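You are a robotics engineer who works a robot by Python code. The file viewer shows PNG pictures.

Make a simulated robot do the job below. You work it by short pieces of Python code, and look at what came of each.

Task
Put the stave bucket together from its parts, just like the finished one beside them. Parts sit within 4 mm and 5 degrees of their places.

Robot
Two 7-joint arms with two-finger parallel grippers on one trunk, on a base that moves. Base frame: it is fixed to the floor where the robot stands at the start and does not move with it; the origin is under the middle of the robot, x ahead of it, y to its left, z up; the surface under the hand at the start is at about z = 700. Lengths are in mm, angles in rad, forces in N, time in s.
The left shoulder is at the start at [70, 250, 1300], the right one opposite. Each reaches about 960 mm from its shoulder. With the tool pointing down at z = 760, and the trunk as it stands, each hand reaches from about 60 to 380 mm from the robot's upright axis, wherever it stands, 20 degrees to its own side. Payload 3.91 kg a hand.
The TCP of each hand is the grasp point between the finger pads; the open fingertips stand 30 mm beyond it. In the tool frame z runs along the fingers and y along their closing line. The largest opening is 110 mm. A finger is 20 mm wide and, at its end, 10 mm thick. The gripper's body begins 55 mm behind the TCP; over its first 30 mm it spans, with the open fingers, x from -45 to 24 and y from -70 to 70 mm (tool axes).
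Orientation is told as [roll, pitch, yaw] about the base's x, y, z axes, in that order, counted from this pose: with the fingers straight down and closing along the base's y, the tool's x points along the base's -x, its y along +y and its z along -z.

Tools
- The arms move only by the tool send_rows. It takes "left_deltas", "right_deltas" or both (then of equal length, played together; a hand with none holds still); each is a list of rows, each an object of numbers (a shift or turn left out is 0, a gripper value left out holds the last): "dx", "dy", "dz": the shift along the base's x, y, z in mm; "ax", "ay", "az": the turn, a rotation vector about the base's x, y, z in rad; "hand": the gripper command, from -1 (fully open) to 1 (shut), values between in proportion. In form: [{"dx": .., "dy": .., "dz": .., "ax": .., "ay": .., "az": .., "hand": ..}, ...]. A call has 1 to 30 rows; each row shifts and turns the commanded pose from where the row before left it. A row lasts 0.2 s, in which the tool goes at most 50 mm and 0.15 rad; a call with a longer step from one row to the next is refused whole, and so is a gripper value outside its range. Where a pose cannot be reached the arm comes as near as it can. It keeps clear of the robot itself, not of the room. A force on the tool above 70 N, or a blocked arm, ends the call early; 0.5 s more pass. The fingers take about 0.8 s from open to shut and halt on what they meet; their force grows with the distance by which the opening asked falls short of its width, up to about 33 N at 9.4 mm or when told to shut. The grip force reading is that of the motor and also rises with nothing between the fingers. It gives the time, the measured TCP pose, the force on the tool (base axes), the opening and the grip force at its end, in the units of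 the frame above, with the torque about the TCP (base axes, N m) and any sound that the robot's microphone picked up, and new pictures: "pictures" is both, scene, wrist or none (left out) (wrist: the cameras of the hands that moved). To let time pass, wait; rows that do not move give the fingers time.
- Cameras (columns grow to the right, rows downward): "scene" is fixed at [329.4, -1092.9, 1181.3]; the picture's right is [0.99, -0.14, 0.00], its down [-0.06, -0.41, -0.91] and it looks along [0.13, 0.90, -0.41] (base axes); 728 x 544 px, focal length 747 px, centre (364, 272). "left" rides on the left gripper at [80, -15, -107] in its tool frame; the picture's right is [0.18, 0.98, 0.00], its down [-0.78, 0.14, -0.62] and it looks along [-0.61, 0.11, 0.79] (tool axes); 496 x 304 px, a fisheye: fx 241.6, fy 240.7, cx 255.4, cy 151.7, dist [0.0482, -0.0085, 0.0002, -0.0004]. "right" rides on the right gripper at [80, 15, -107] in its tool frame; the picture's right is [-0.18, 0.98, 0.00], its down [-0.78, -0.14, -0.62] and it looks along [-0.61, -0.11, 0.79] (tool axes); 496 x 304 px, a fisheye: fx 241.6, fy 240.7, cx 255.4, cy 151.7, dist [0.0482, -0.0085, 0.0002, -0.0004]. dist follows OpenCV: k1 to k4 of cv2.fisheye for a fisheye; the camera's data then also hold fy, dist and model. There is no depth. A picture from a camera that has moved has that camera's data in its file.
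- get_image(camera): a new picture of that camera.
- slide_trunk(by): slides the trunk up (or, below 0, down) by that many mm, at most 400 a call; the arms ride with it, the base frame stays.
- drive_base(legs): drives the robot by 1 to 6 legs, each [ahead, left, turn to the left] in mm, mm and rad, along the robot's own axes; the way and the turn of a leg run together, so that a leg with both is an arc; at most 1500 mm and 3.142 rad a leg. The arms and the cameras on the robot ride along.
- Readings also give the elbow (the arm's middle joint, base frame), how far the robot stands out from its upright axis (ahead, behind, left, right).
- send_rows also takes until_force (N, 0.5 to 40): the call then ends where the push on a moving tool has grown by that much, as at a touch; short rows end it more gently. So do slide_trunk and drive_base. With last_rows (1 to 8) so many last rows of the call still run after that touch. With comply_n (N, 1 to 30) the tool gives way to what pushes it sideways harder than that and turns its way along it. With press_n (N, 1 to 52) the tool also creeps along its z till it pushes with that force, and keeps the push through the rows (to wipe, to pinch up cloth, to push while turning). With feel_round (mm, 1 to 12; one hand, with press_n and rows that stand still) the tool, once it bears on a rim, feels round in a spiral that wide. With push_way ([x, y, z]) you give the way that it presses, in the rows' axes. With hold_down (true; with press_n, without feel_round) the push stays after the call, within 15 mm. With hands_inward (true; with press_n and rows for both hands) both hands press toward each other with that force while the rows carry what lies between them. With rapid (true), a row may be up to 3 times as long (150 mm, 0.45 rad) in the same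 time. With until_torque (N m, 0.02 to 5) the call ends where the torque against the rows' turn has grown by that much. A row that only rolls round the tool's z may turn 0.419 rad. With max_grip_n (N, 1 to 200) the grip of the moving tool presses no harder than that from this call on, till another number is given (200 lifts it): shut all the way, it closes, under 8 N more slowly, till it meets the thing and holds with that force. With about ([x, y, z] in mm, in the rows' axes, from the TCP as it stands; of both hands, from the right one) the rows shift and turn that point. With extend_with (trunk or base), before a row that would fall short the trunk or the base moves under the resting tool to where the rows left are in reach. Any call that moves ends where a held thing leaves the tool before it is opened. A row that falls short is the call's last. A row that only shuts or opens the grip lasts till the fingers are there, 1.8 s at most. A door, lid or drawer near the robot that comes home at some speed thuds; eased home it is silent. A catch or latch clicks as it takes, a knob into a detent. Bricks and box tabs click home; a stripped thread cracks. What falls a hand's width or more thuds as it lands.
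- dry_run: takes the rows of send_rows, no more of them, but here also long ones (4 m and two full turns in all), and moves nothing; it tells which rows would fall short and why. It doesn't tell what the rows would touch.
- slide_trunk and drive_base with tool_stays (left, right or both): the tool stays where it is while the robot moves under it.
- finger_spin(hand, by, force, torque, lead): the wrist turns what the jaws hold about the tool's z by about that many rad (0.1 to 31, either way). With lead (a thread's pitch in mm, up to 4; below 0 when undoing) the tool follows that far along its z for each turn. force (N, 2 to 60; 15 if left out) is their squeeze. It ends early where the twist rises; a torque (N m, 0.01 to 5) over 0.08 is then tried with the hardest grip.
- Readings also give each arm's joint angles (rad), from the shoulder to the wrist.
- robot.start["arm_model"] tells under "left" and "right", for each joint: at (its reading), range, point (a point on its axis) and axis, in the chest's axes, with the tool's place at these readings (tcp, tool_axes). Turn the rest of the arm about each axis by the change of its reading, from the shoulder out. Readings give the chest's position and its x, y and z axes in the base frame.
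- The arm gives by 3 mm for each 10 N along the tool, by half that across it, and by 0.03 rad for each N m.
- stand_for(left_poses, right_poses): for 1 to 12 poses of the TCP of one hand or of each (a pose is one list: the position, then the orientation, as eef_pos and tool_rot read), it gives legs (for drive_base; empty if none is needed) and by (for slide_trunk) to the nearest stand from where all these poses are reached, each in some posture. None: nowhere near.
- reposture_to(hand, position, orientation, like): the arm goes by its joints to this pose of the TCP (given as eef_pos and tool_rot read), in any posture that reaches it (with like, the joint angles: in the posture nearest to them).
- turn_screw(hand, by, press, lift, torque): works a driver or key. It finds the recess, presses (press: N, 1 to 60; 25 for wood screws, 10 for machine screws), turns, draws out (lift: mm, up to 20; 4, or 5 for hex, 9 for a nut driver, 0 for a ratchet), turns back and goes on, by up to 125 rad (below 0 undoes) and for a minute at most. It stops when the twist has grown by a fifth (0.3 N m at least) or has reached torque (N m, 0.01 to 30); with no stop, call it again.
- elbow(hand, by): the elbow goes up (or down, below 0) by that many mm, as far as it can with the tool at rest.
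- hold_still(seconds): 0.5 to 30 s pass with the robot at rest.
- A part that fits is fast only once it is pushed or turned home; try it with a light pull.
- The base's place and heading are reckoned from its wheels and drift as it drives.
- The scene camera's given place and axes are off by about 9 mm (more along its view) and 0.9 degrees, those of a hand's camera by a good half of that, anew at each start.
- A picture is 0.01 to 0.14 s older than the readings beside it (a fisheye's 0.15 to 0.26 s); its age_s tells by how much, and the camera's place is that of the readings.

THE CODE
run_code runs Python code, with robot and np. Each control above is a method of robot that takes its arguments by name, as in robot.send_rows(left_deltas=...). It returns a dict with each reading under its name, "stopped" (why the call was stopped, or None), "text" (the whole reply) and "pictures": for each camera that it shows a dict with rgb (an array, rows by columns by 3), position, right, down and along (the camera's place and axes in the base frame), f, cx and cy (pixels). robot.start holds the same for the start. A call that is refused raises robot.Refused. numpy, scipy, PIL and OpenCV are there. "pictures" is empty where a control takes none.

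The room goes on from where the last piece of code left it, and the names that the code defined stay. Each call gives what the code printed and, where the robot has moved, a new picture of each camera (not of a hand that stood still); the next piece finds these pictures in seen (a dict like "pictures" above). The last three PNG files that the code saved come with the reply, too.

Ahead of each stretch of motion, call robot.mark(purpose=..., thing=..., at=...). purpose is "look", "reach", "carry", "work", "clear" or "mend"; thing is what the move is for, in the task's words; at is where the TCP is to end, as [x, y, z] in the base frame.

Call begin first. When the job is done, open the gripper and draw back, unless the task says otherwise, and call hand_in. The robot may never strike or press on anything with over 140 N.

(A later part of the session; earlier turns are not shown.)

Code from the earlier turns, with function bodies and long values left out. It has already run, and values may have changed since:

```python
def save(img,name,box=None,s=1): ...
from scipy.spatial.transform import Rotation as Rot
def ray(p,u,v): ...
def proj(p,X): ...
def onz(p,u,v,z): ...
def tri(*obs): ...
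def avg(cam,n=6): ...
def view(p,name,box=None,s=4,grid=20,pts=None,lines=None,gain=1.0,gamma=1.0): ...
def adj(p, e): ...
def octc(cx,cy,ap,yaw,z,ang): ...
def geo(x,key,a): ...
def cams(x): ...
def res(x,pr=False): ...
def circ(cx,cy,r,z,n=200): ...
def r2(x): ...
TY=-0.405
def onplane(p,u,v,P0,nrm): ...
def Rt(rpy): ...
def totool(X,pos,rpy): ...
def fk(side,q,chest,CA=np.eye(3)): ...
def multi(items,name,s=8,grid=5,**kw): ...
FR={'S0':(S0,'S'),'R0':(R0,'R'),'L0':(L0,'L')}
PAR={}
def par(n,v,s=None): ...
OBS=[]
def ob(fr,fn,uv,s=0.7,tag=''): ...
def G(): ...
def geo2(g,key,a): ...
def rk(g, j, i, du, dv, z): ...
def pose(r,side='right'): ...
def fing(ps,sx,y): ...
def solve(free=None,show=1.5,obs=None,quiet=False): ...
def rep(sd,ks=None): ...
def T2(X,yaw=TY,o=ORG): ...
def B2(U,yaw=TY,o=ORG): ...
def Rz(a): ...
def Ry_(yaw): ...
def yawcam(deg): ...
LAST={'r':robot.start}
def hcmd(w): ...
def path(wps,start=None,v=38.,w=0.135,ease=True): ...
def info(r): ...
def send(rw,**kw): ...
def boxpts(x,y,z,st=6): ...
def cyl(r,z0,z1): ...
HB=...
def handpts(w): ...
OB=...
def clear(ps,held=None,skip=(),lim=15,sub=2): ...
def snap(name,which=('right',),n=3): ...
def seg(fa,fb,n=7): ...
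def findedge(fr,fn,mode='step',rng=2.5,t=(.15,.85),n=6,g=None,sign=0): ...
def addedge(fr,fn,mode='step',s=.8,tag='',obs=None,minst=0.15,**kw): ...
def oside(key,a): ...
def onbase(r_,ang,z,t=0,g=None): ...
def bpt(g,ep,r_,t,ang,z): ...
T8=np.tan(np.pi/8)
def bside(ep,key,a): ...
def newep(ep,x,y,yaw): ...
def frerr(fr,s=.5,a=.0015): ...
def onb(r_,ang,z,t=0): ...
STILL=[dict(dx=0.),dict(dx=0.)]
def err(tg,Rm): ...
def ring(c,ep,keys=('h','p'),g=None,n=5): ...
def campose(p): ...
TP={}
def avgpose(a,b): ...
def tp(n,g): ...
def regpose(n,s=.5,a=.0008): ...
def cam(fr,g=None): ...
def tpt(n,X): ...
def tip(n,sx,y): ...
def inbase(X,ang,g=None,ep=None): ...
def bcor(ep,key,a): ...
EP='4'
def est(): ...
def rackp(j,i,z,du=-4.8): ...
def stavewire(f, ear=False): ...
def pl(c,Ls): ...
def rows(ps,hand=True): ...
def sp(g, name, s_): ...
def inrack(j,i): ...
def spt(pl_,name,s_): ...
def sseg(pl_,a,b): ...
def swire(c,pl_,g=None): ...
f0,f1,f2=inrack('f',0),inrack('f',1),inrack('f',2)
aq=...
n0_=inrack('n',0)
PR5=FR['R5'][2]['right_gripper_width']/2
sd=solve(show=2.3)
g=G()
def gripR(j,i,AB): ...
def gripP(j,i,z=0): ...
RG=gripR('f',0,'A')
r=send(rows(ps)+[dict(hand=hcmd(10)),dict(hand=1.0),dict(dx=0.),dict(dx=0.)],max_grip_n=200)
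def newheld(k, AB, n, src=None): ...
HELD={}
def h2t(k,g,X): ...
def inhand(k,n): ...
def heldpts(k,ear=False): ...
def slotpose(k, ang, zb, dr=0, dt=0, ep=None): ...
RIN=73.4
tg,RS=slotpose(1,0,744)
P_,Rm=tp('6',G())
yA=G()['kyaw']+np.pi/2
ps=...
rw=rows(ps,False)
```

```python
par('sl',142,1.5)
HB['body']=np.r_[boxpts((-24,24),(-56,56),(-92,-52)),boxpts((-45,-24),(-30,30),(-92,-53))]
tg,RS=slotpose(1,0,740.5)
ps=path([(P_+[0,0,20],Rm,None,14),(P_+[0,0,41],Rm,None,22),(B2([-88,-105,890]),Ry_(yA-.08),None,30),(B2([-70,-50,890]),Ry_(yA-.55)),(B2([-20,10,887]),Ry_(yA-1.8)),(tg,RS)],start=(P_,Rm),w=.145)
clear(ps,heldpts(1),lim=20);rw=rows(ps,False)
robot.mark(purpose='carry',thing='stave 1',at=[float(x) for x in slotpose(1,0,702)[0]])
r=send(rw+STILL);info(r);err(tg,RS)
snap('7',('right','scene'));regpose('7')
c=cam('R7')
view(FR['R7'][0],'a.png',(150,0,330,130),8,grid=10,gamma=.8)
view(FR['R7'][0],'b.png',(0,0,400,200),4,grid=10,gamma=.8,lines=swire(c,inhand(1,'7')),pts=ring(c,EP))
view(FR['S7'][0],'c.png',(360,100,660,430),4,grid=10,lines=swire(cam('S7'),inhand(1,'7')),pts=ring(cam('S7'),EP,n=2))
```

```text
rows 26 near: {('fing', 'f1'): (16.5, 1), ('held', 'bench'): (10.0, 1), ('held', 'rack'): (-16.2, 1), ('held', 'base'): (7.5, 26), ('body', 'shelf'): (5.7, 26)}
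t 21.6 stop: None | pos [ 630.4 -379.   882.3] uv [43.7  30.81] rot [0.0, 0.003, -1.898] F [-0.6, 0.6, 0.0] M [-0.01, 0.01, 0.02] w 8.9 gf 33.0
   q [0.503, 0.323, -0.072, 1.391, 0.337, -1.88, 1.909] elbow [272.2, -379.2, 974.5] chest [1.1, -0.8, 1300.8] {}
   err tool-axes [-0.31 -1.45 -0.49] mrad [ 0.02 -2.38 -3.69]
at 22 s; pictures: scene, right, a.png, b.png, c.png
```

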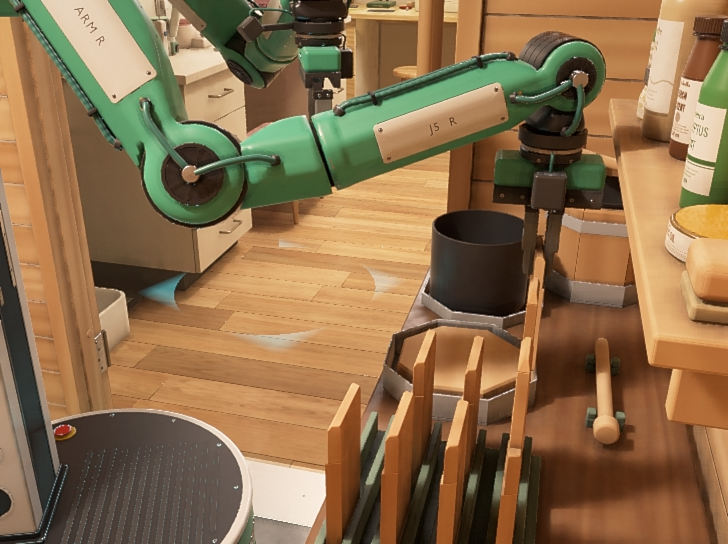

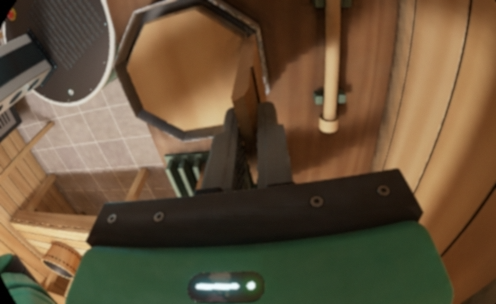

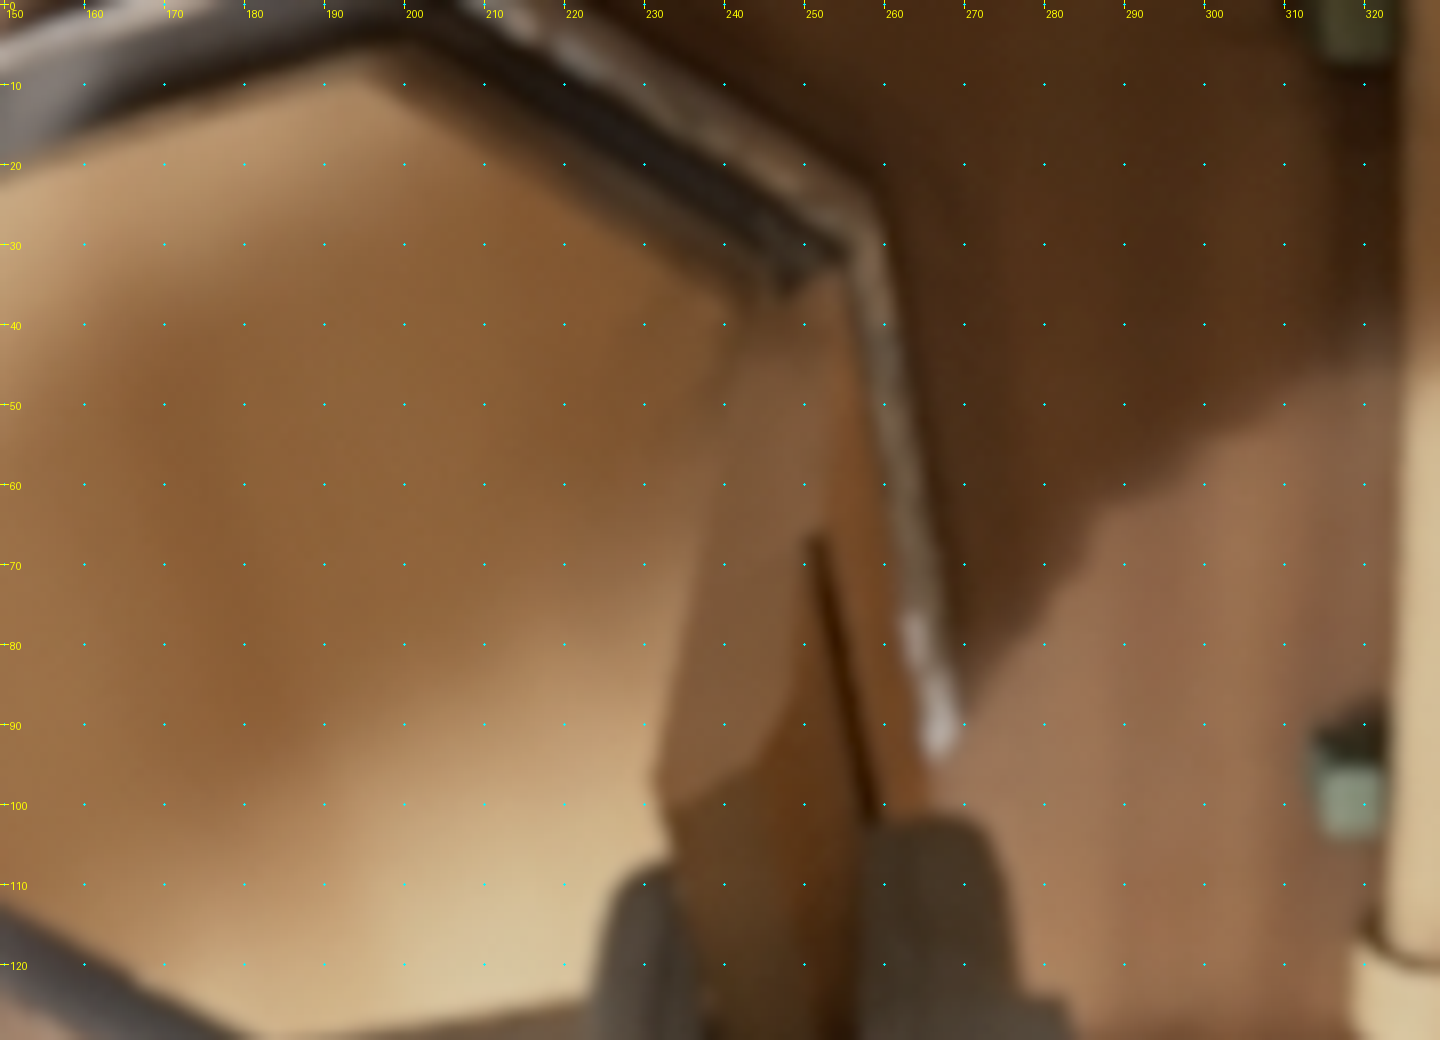

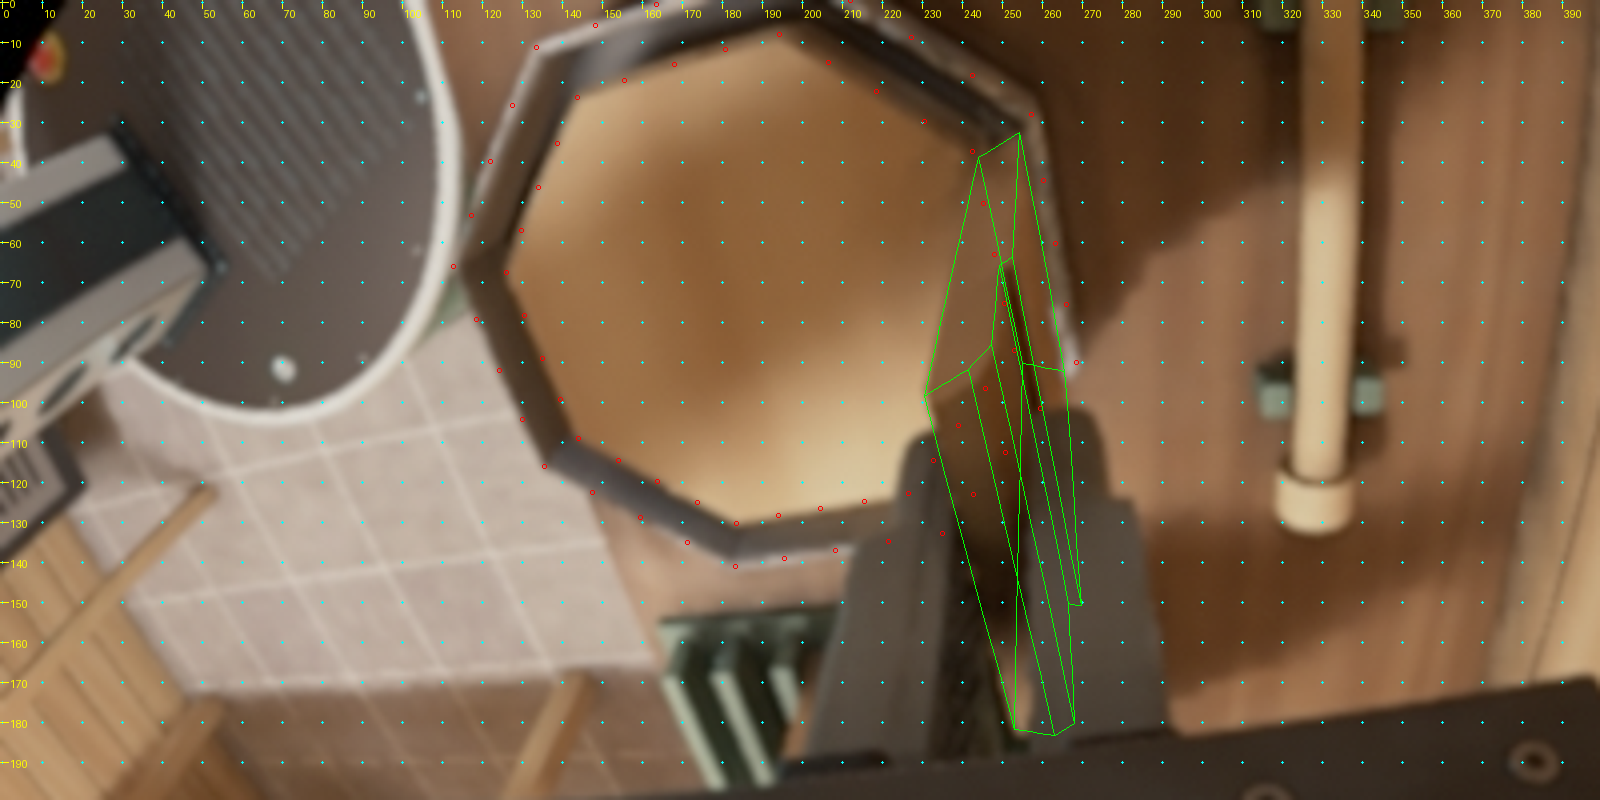

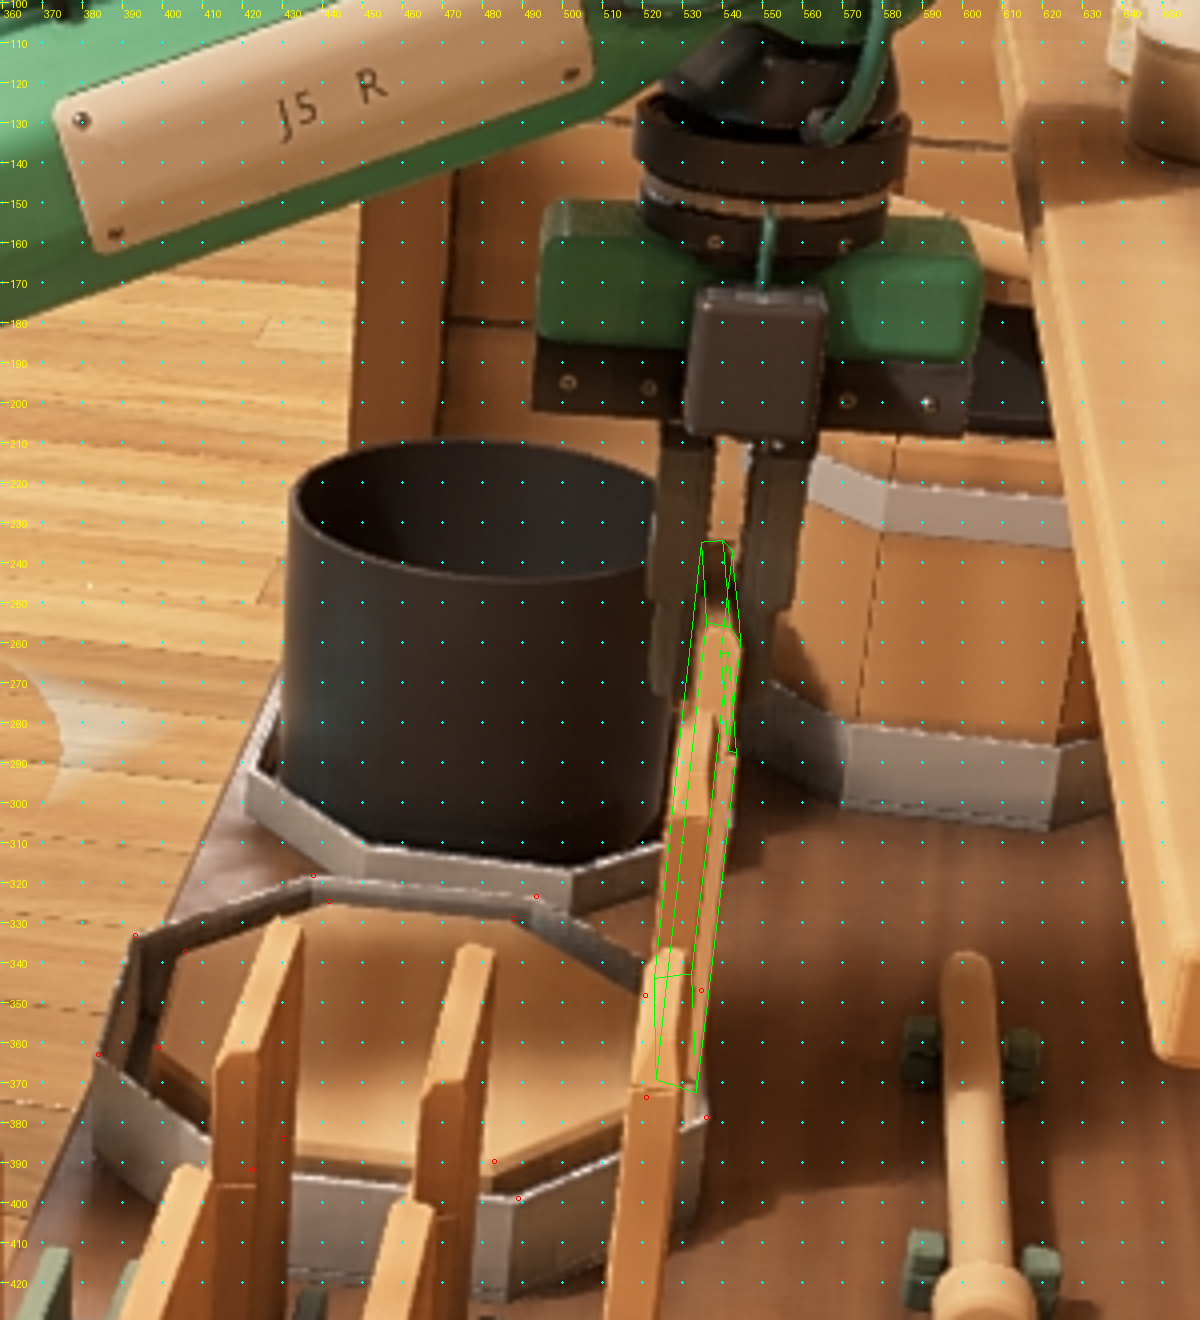

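```python
par('ci',1.,.6)
def sp(g,name,s_):
    o,z={'it':(g['ci'],0),'ic':(0,-g['ci']),'ib':(0,-g['sl']),'ob':(g['th'],-g['sl']),'os':(g['th'],-g['zs']),'us':(g['tu'],-g['zs']),'uc':(g['tu'],-g['zc']),'ot':(g['tt'],0),'is':(0,-g['zs'])}[name]
    return np.array([o,s_*(g['sw']/2+o*T8),z])
OBS[:]=[o for o in OBS if not(o[0]=='R5' and o[4]=='f')]
ob('R5',spt(f0,'ic',1),(234.5,67.5),.9,'ic')
for p_,a,b,kw in[(f0,('ic',1),('ib',1),dict(t=(.1,.6))),(f0,('os',-1),('ob',-1),dict(t=(.1,.5))),(f1,('ic',1),('ib',1),dict(t=(.1,.6)))]:
    addedge('R5',sseg(p_,a,b),'step',.7,'f',rng=3,**kw)
H=inhand(1,'7')
for n,uv,s_ in[('it',(232.7,101),.8),('ic',(231,97.5),.8),('ot',(244,95),.7),('us',(250.3,66.5),.7),('ob',(254.7,32.7),.8)]: ob('R7',spt(H,n,1),uv,s_,'h'+n)
H6=inhand(1,'6')
for n,uv,s_ in[('it',(232.2,101),.8),('ic',(229.8,97),.8),('ot',(243,95.3),.7),('uc',(247.7,88),.9),('ob',(254.5,32.7),.8)]:
    ob('R6',spt(H6,n,1),uv,s_,'h'+n);ob('R6',spt(f0,n,1),uv,s_*1.5,'r'+n)
aq=[]
for a,b,kw in[(('ic',1),('ib',1),dict(t=(.03,.25))),(('os',1),('os',-1),dict(t=(.05,.35)))]:
    aq+=list(addedge('R7',sseg(H,a,b),'step',.7,'hs',rng=2.5,**kw)) if a[0]=='ic' else []
ob('S7',spt(H,'ot',-1),(540.5,256),.8,'s')
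for key,a,mode,kw in [('h',135,'ridge',{}),('h',90,'ridge',dict(t=(.6,.9))),('h',45,'ridge',dict(t=(.1,.7))),('h',0,'ridge',{}),('h',270,'ridge',dict(t=(.1,.55))),('h',225,'ridge',{}),('c',135,'red',{}),('p',180,'red',{}),('p',225,'red',{}),('p',270,'red',dict(t=(.1,.7))),('c',90,'red',{})]:
    aq+=list(addedge('R7',bside('4',key,a),mode,.6,f'{key}{a}',rng=2.5,**kw))
sd=solve(show=2.3);rep(sd,[k for k in sd if k[0] not in 'Tdufk'])
def foot(k,n,ang,ear=False):
    g=G();H=inhand(k,n)
    print('foot/top in slot axes (r,t,z):',[inbase(H(g,[0,t_,z_]),ang).round(1).tolist() for t_,z_ in((29.5,-g['sl']),(-29.5,-g['sl']),(0,0))])
foot(1,'7',0)
view(FR['R7'][0],'b.png',(100,0,300,150),7,grid=10,gamma=.8,lines=swire(cam('R7'),H),pts=aq)
```

```text
off L2 h247.5 [-1.89  2.36]
  off R4 p247.5 [ 1.14 -2.63]
  off R5 ic [0.38 2.4 ]
  off R7 hic [-0.12  2.78]
  off R6 hic [1.08 3.28]
  off R6 ric [1.27 2.75]
  off R7 c90 (np.float64(-1.48), np.float64(1.14))
S0=1.0±1.4; S1=-9.6±1.3; S2=-12.9±1.6; S3=-0.0048±0.0013; S4=0.0020±0.0015; S5=-0.0048±0.0014; R0=2.8±0.3; R1=0.9±0.5; R2=-0.5±0.6; R3=-0.0104±0.0019; R4=-0.0075±0.0016; R5=0.0006±0.0016; L0=2.9±0.5; L1=4.0±0.7; L2=0.5±0.9; L3=-0.0025±0.0028; L4=0.0028±0.0020; L5=-0.0020±0.0020; bx=579.6±0.4; by=-390.8±0.4; byaw=-0.3301±0.0028; ap=87.4±0.2; zT=733.5±0.7; z0=699.7±0.8; app=70.6±0.2; zp=733.7±0.7; sw=58.8±0.4; bx2=615.3±0.5; by2=-335.2±0.4; byaw2=-0.3355±0.0027; pad=0.8±0.2; apo=88.7±0.4; apc=73.2±0.2; api=84.1±0.3; ch=2.7±0.5; zg=702.5±1.5; bx4=557.9±0.4; by4=-353.6±0.4; byaw4=-0.3298±0.0026; th=11.6±0.3; tu=9.4±0.2; tt=6.3±0.2; zc=3.5±0.4; zs=35.3±0.3; sl=142.2±1.4; h1_0=-0.3±0.4; h1_1=-0.0±0.2; h1_2=-1.6±0.8; h1_3=0.0007±0.0037; h1_4=-0.0010±0.0039; h1_5=0.0054±0.0065; ci=0.9±0.3
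foot/top in slot axes (r,t,z): [[73.0, 28.9, 740.9], [72.8, -30.1, 740.8], [72.9, -0.9, 883.0]]
at 22 s; pictures: b.png
```

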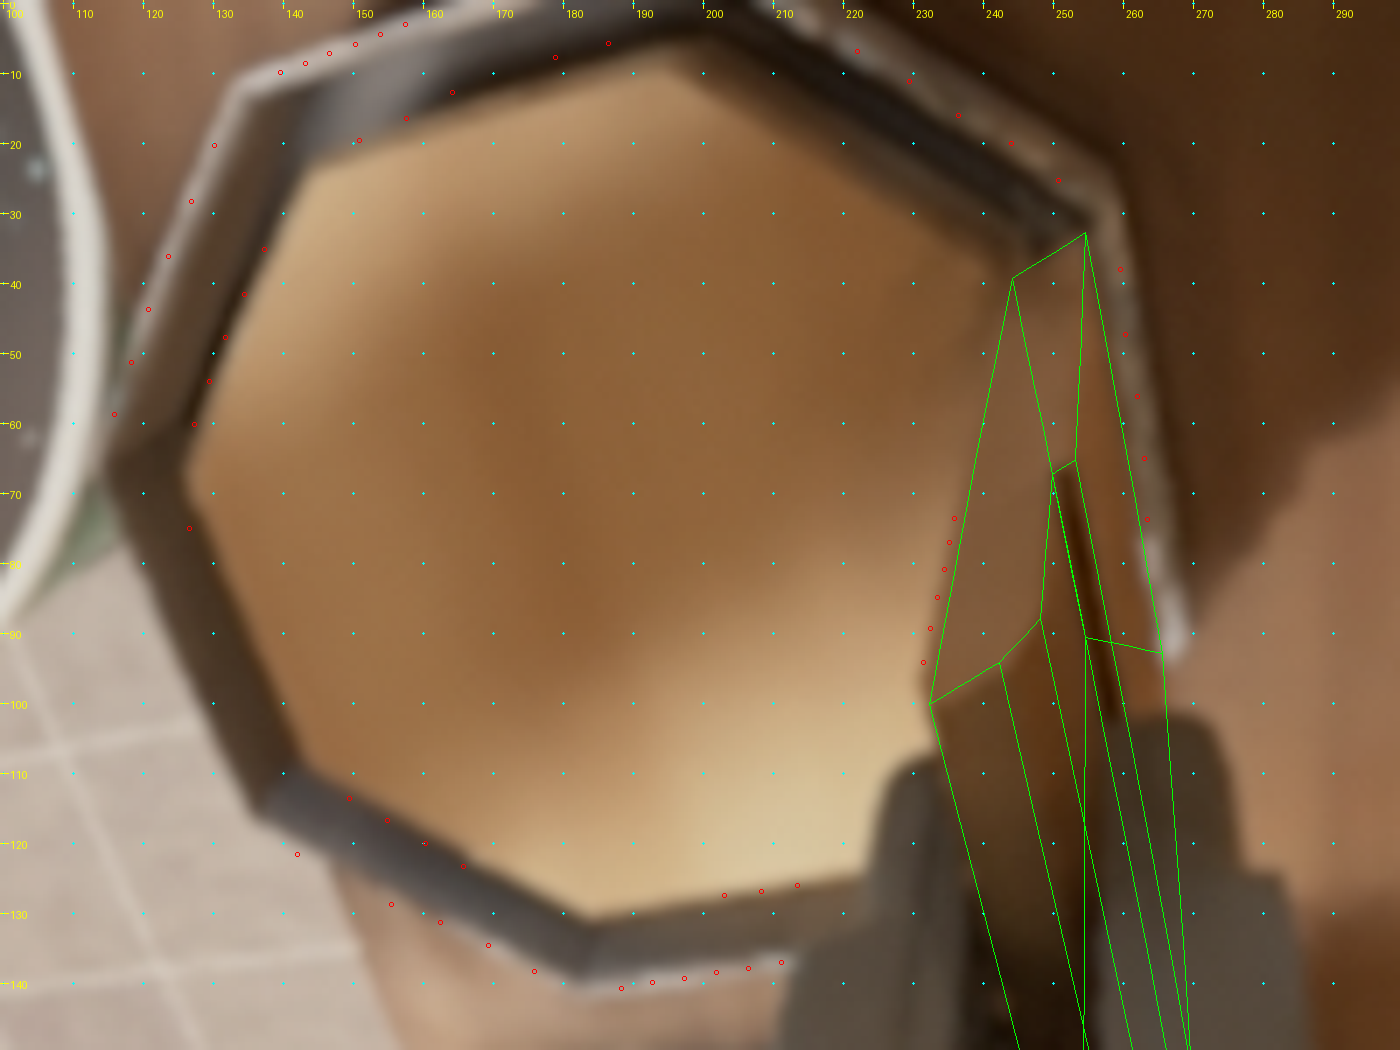

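```python
par('cz',3.5,1.5)
def sp(g,name,s_):
    o,z={'it':(g['ci'],0),'ic':(0,-g['cz']),'ib':(0,-g['sl']),'ob':(g['th'],-g['sl']),'os':(g['th'],-g['zs']),'us':(g['tu'],-g['zs']),'uc':(g['tu'],-g['zc']),'ot':(g['tt'],0),'is':(0,-g['zs'])}[name]
    return np.array([o,s_*(g['sw']/2+o*T8),z])
sd=solve(quiet=True);rep(sd,['th','tu','tt','ci','cz','zc','sw','sl']);foot(1,'7',0)
RIN=73.3
def insert(k,n,ang,zend=699.5,F=10,dr=0,dt=0,first=738):
    st_=tp(n,G());a,Ra=slotpose(k,ang,first,dr,dt);b,Rb=slotpose(k,ang,zend,dr,dt)
    ps=path([(a,Ra,None,3),(b,Rb,None,5)],start=st_,ease=False)
    r=send(rows(ps,False),until_force=F);info(r)
    g=G();P_,Rm=pose(r);print('foot now',inbase(P_+Rm@h2t(k,g,[0,0,-g['sl']]),ang),'F slot axes',Rz(g['byaw'+EP]+np.radians(ang)).T@np.array(r['right_force']))
    return r
r=insert(1,'7',0);print([l for l in r['text'].split('\n') if not l.startswith(('left','right_','chest','robot','trunk','stands'))])
```

```text
th=11.7±0.3; tu=9.5±0.2; tt=6.5±0.2; ci=0.8±0.3; cz=4.7±0.7; zc=3.6±0.4; sw=58.7±0.4; sl=142.3±1.5
foot/top in slot axes (r,t,z): [[72.9, 28.9, 741.0], [72.8, -30.1, 740.8], [72.8, -1.0, 883.2]]
t 23.8 stop: None | pos [ 632.7 -376.8  843.3] uv [44.94 33.74] rot [0.003, -0.002, -1.896] F [0.1, -0.4, 6.5] M [-0.09, 0.09, -0.02] w 8.9 gf 32.9
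   q [0.482, 0.307, -0.08, 1.318, 0.314, -1.787, 1.895] elbow [264.5, -370.7, 973.4] chest [1.7, -0.9, 1301.3] {}
foot now [ 73.8    1.56 702.74] F slot axes [ 0.22 -0.35  6.5 ]
['clock: 23.8', "right joints allow a turn about the tool's z of: [1.745, -5.411]"]
at 24 s; pictures: scene, right
```

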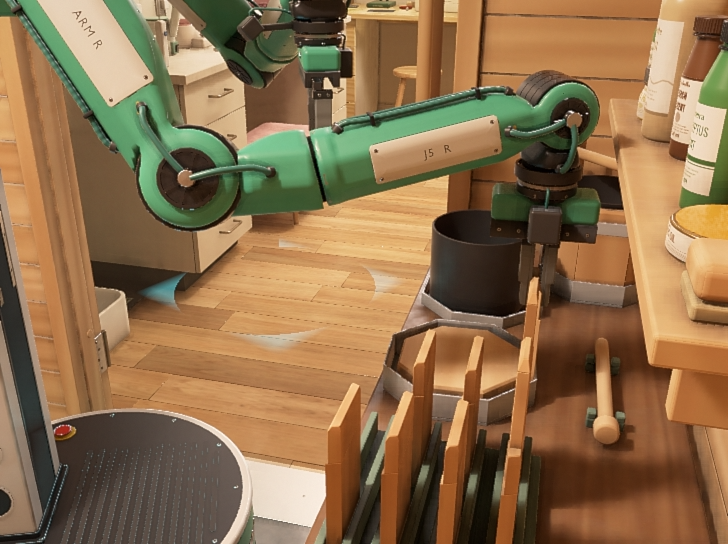

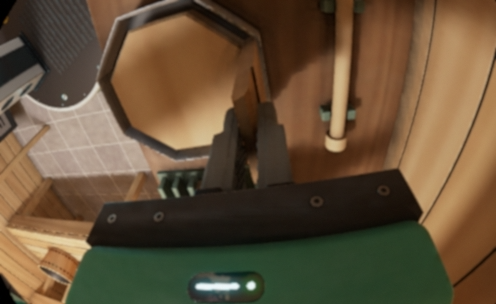

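```python
def baseedges(fr,lst,ep,obs=None,rng=2.5):
    aq=[]
    for key,a,mode,kw in lst: aq+=list(addedge(fr,bside(ep,key,a),mode,.6,f'{key}{a}',rng=rng,obs=obs,**kw))
    return aq
snap('8',('right',));regpose('8')
newep('8',G()['bx4'],G()['by4'],G()['byaw4'])
for k,s_ in(('bx8',1.),('by8',1.),('byaw8',.008)): PAR[k][2]=s_
lst=[('h',135,'ridge',{}),('h',90,'ridge',dict(t=(.5,.9))),('h',45,'ridge',dict(t=(.1,.8))),('h',0,'ridge',{}),('h',270,'ridge',dict(t=(.1,.5))),('h',225,'ridge',{}),('c',135,'red',{}),('p',180,'red',{}),('p',225,'red',{}),('p',270,'red',dict(t=(.1,.5))),('c',90,'red',{})]
aq=baseedges('R8',lst,'8')
FREE=lambda *pre:[k for k in PAR if k.startswith(pre)]
sd=solve(FREE('T8','bx8','by8','byaw8'),obs=[o for o in OBS if o[0]=='R8']);rep(sd);EP='8'
foot(1,'8',0)
view(FR['R8'][0],'a.png',(90,0,300,170),7,grid=10,gamma=.7,lines=swire(cam('R8'),inhand(1,'8'))[:1]+[proj(cam('R8'),bside(EP,k,a)(G())) for k in 'hc' for a in(0,45)],pts=aq)
```

```text
off R8 p270 (np.float64(-0.59), np.float64(1.08))
T8_0=-0.1±0.5; T8_1=0.0±0.5; T8_2=-1.3±0.5; T8_3=-0.0000±0.0008; T8_4=-0.0003±0.0008; T8_5=0.0000±0.0008; bx8=558.4±0.5; by8=-353.8±0.5; byaw8=-0.3301±0.0064
foot/top in slot axes (r,t,z): [[72.5, 30.5, 701.2], [72.5, -28.5, 701.4], [72.2, 1.4, 843.6]]
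at 24 s; pictures: a.png
```

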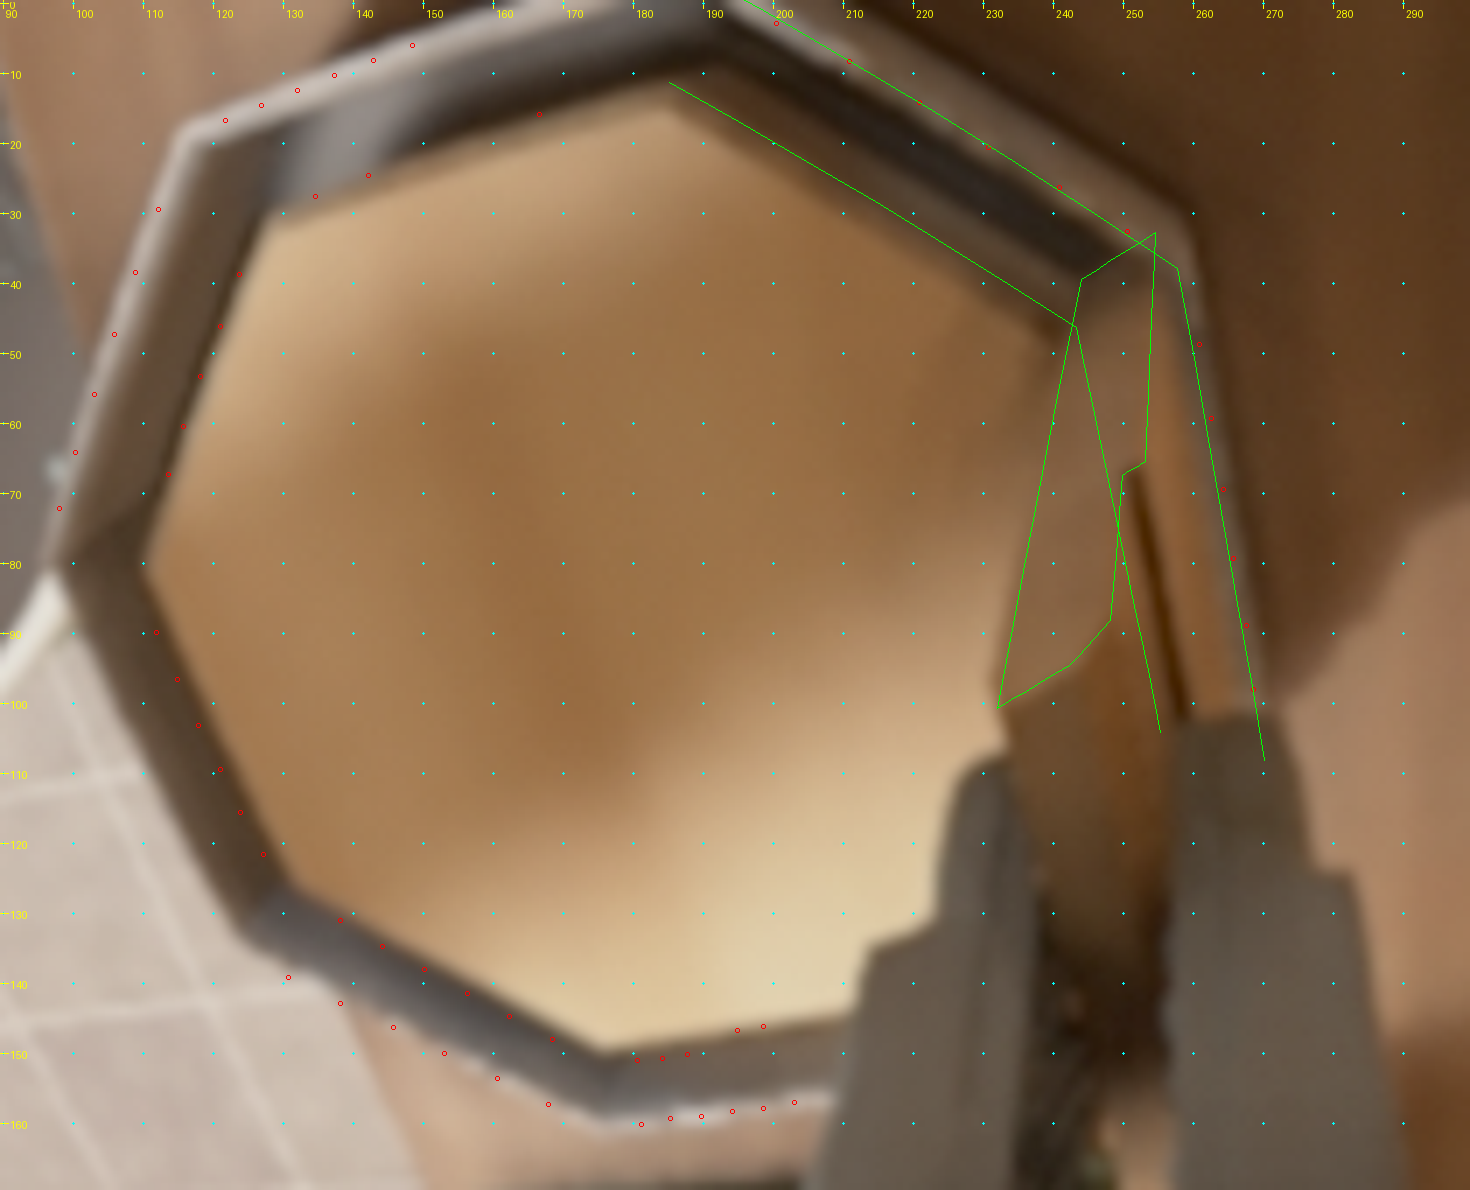

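```python
CM={}
def sync(P_=None):
    CM['p'],CM['R']=P_ or est()
def send(rw,**kw):
    r=robot.send_rows(right_deltas=rw,**kw);LAST['r']=r
    for q in rw:
        if 'hand' in q: LAST['w']=55*(1-q['hand'])
        CM['p']=CM['p']+[q.get(k,0) for k in('dx','dy','dz')];CM['R']=Rot.from_rotvec([q.get(k,0) for k in('ax','ay','az')]).as_matrix()@CM['R']
    if r['stopped']: CM['p'],CM['R']=pose(r)
    return r
def cmd(): return CM['p'].copy(),CM['R'].copy()
def lag(P_=None):
    p,Rm=P_ or est();print('   actual-commanded (bench axes)',Rz(TY).T@(p-CM['p']),'mrad',Rz(TY).T@Rot.from_matrix(Rm@CM['R'].T).as_rotvec()*1000)
def placed(ang,ear=False):
    g=G();OB[f's{ang}']=(T2(bpt(g,EP,79,0,ang,773)),[6,34,72],g['byaw'+EP]+np.radians(ang)-TY)
    if ear: OB[f's{ang}ear']=(T2(bpt(g,EP,78,0,ang,885)),[5,22,42],g['byaw'+EP]+np.radians(ang)-TY)
P_,Rm=tp('8',G());sync((P_+[0,0,-2],Rm))
placed(0)
d=onb(0,0,0,-1.0)-onb(0,0,0)
robot.mark(purpose='clear',thing='stave 1',at=[float(x) for x in B2([32,-20,884])])
r=send([dict(dx=d[0],dy=d[1],dz=1.6),dict(hand=hcmd(22)),dict(dx=0.)]);info(r)
p0,R_0=cmd();tg=gripP('n',0);RG=gripR('n',0,'B')
ps=path([(p0+B2([0,-8,22])-B2([0,0,0]),R_0,22,20),(B2([36,-22,881]),R_0,22,30),(B2([-50,-95,893]),RG,30),(B2([-90,-215,893]),RG,30),(tg+[0,0,36],RG,30,30),(tg,RG,22,18)],start=(p0,R_0))
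clear(ps,lim=15);print(robot.dry_run(right_deltas=rows(ps))['text'])
```

```text
t 24.6 stop: None | pos [ 630.8 -378.4  842.2] uv [43.83 31.52] rot [-0.001, -0.002, -1.896] F [-0.4, -0.2, 0.0] M [0.0, 0.0, -0.02] w 22.5 gf 0.2
   q [0.482, 0.309, -0.08, 1.316, 0.316, -1.785, 1.892] elbow [262.6, -369.3, 970.0] chest [2.4, -0.2, 1302.0] {}
rows 14 near: {('fing', 's0'): (-3.0, 3), ('body', 'shelf'): (14.4, 3), ('fing', 'n0'): (2.3, 14), ('fing', 'n1'): (10.7, 14)}
every row is in reach
at 25 s; pictures: scene, right
```

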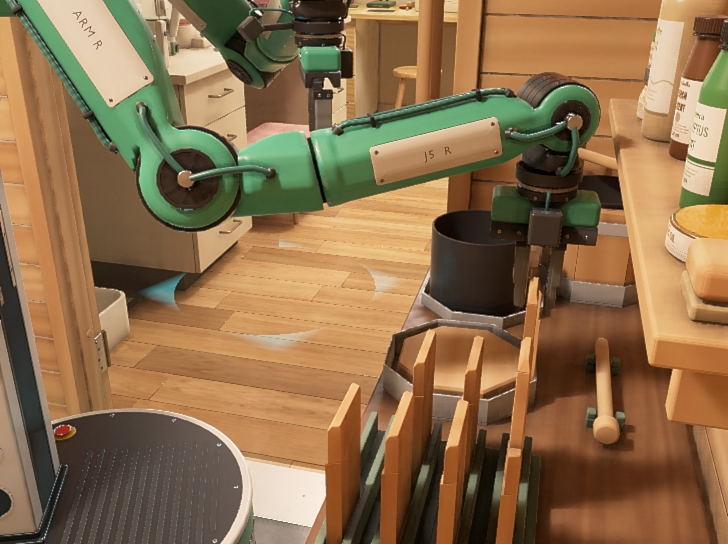

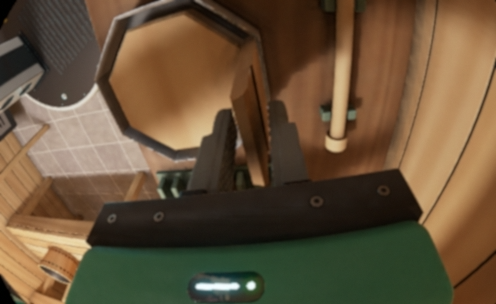

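```python
ps=path([(onb(78,0,864,-10),R_0,22,20),(onb(78,0,881,-42),R_0,22,30),(B2([-50,-95,893]),RG,30),(B2([-90,-215,893]),RG,30),(tg+[0,0,36],RG,30,30),(tg,RG,22,18)],start=(p0,R_0))
clear(ps,lim=15)
robot.mark(purpose='reach',thing='stave 2',at=[float(x) for x in tg])
GRIP=[dict(hand=hcmd(10)),dict(hand=1.0),dict(dx=0.),dict(dx=0.)]
r=send(rows(ps)+GRIP);info(r);err(tg,RG)
snap('9',('right','scene'));regpose('9');lag(TP['9'])
newheld(2,'B','9',inrack('n',0))
view(FR['R9'][0],'a.png',(190,0,310,130),8,grid=10,gamma=.8)
view(FR['R9'][0],'b.png',(190,0,310,130),8,grid=10,gamma=.8,lines=swire(cam('R9'),inhand(2,'9')))
```

```text
rows 14 near: {('fing', 's0'): (3.1, 1), ('body', 'shelf'): (4.1, 3), ('fing', 'n0'): (2.3, 14), ('fing', 'n1'): (10.7, 14)}
t 28.9 stop: None | pos [ 388.5 -599.2  846.8] uv [ -91.87 -266.89] rot [-0.009, 0.001, -1.97] F [-0.5, 0.1, 0.2] M [0.0, 0.0, 0.01] w 9.4 gf 33.1
   q [-0.241, 0.796, 0.304, 1.691, 0.827, -1.641, 1.848] elbow [24.0, -541.4, 1028.0] chest [0.8, -1.0, 1300.6] {}
   err tool-axes [-0.34  0.16  0.74] mrad [ 9.    0.99 -1.63]
   actual-commanded (bench axes) [ 0.89 -0.39 -0.06] mrad [0.95 8.91 1.18]
at 29 s; pictures: scene, right, a.png, b.png
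```

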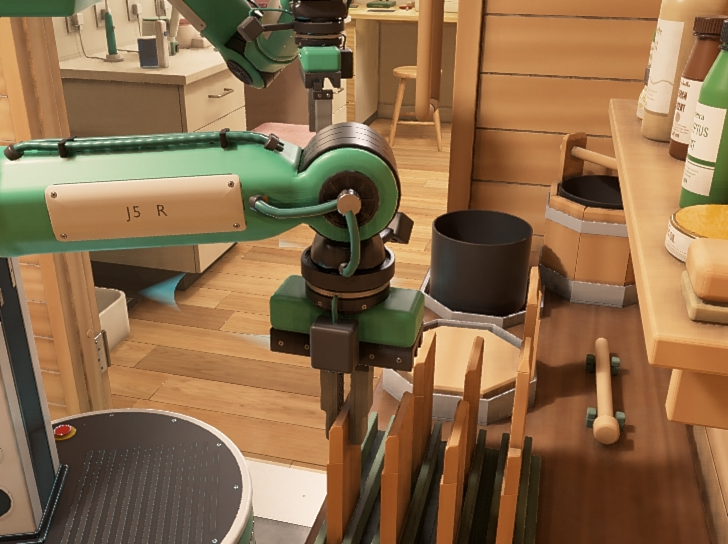

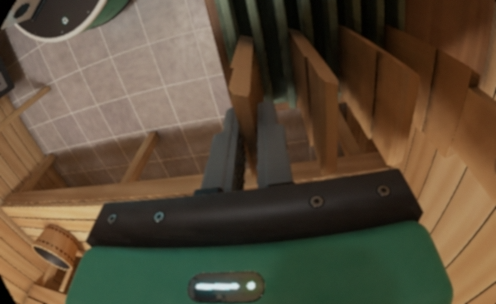

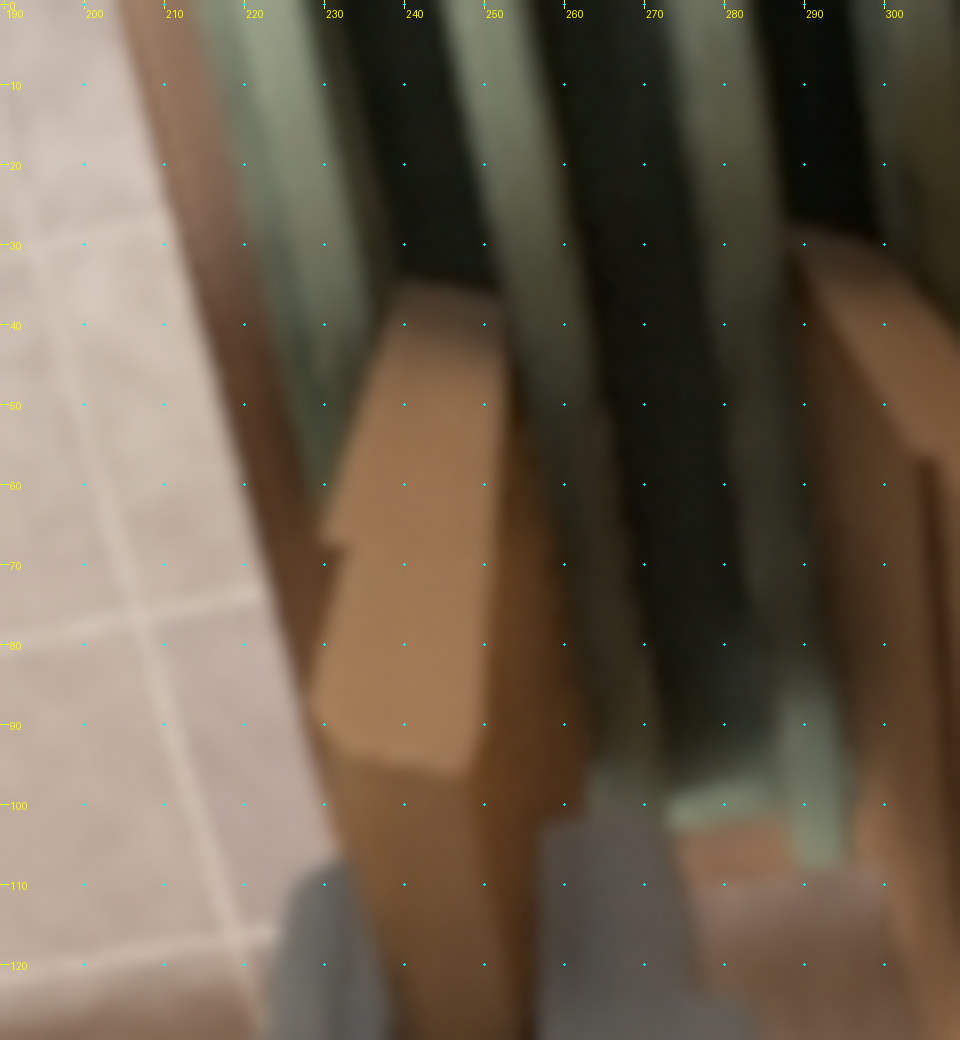

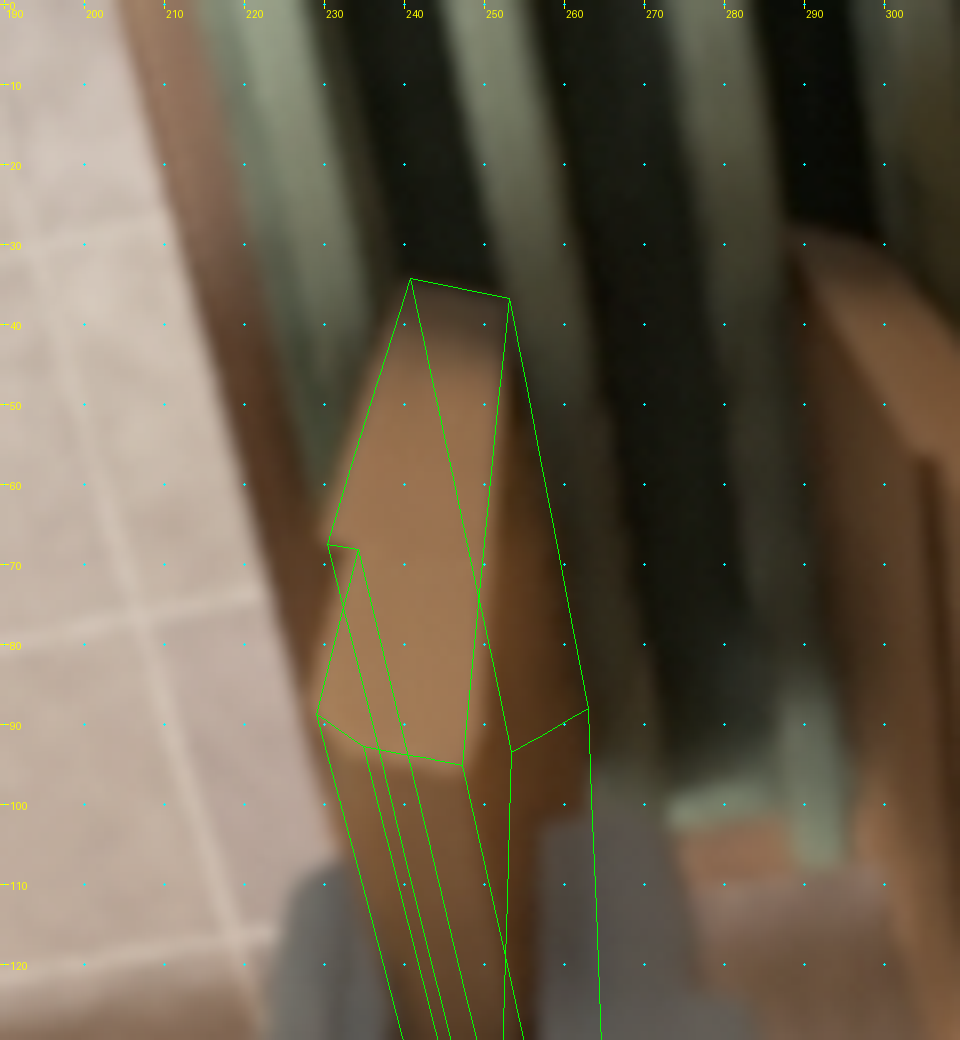

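```python
def heldobs(k,n,d,src=None):
    s_=1 if HELD[k]=='A' else -1
    for nm,uv in d.items(): ob('R'+n,spt(inhand(k,n),nm,s_),uv,.7,'h'+nm)
heldobs(2,'9',{'it':(247.7,96.3),'ot':(234,93.7),'uc':(228.2,88.5),'os':(229.5,67.7),'us':(233,68.3),'ob':(239.7,34.3),'ib':(252.8,36.7)})
sd=solve(FREE('h2_'),obs=[o for o in OBS if o[0]=='R9']);rep(sd)
del OB['n0']
p0,R_0=cmd();tg,RS=slotpose(2,270,741);yB=G()['kyaw']-np.pi/2
ps=path([(p0+[0,0,20],R_0,None,14),(p0+[0,0,41],R_0,None,22),(B2([-102,-205,890]),Ry_(yB+.15),None,30),(B2([-102,-115,890]),Ry_(yB+.7)),(B2([-72,-64,888]),Ry_(yB+1.25)),(tg,RS)],start=(p0,R_0),w=.145)
clear(ps,heldpts(2),lim=15);rw=rows(ps,False);print(robot.dry_run(right_deltas=rw)['text'])
```

```text
h2_0=0.5±0.4; h2_1=-0.2±0.2; h2_2=-0.8±0.9; h2_3=0.0031±0.0034; h2_4=0.0007±0.0033; h2_5=-0.0015±0.0055
rows 16 near: {('held', 'bench'): (10.7, 1), ('held', 'rack'): (-15.4, 1), ('held', 'f1'): (10.4, 10), ('held', 'base'): (8.3, 16)}
every row is in reach
at 29 s; pictures: scene
```

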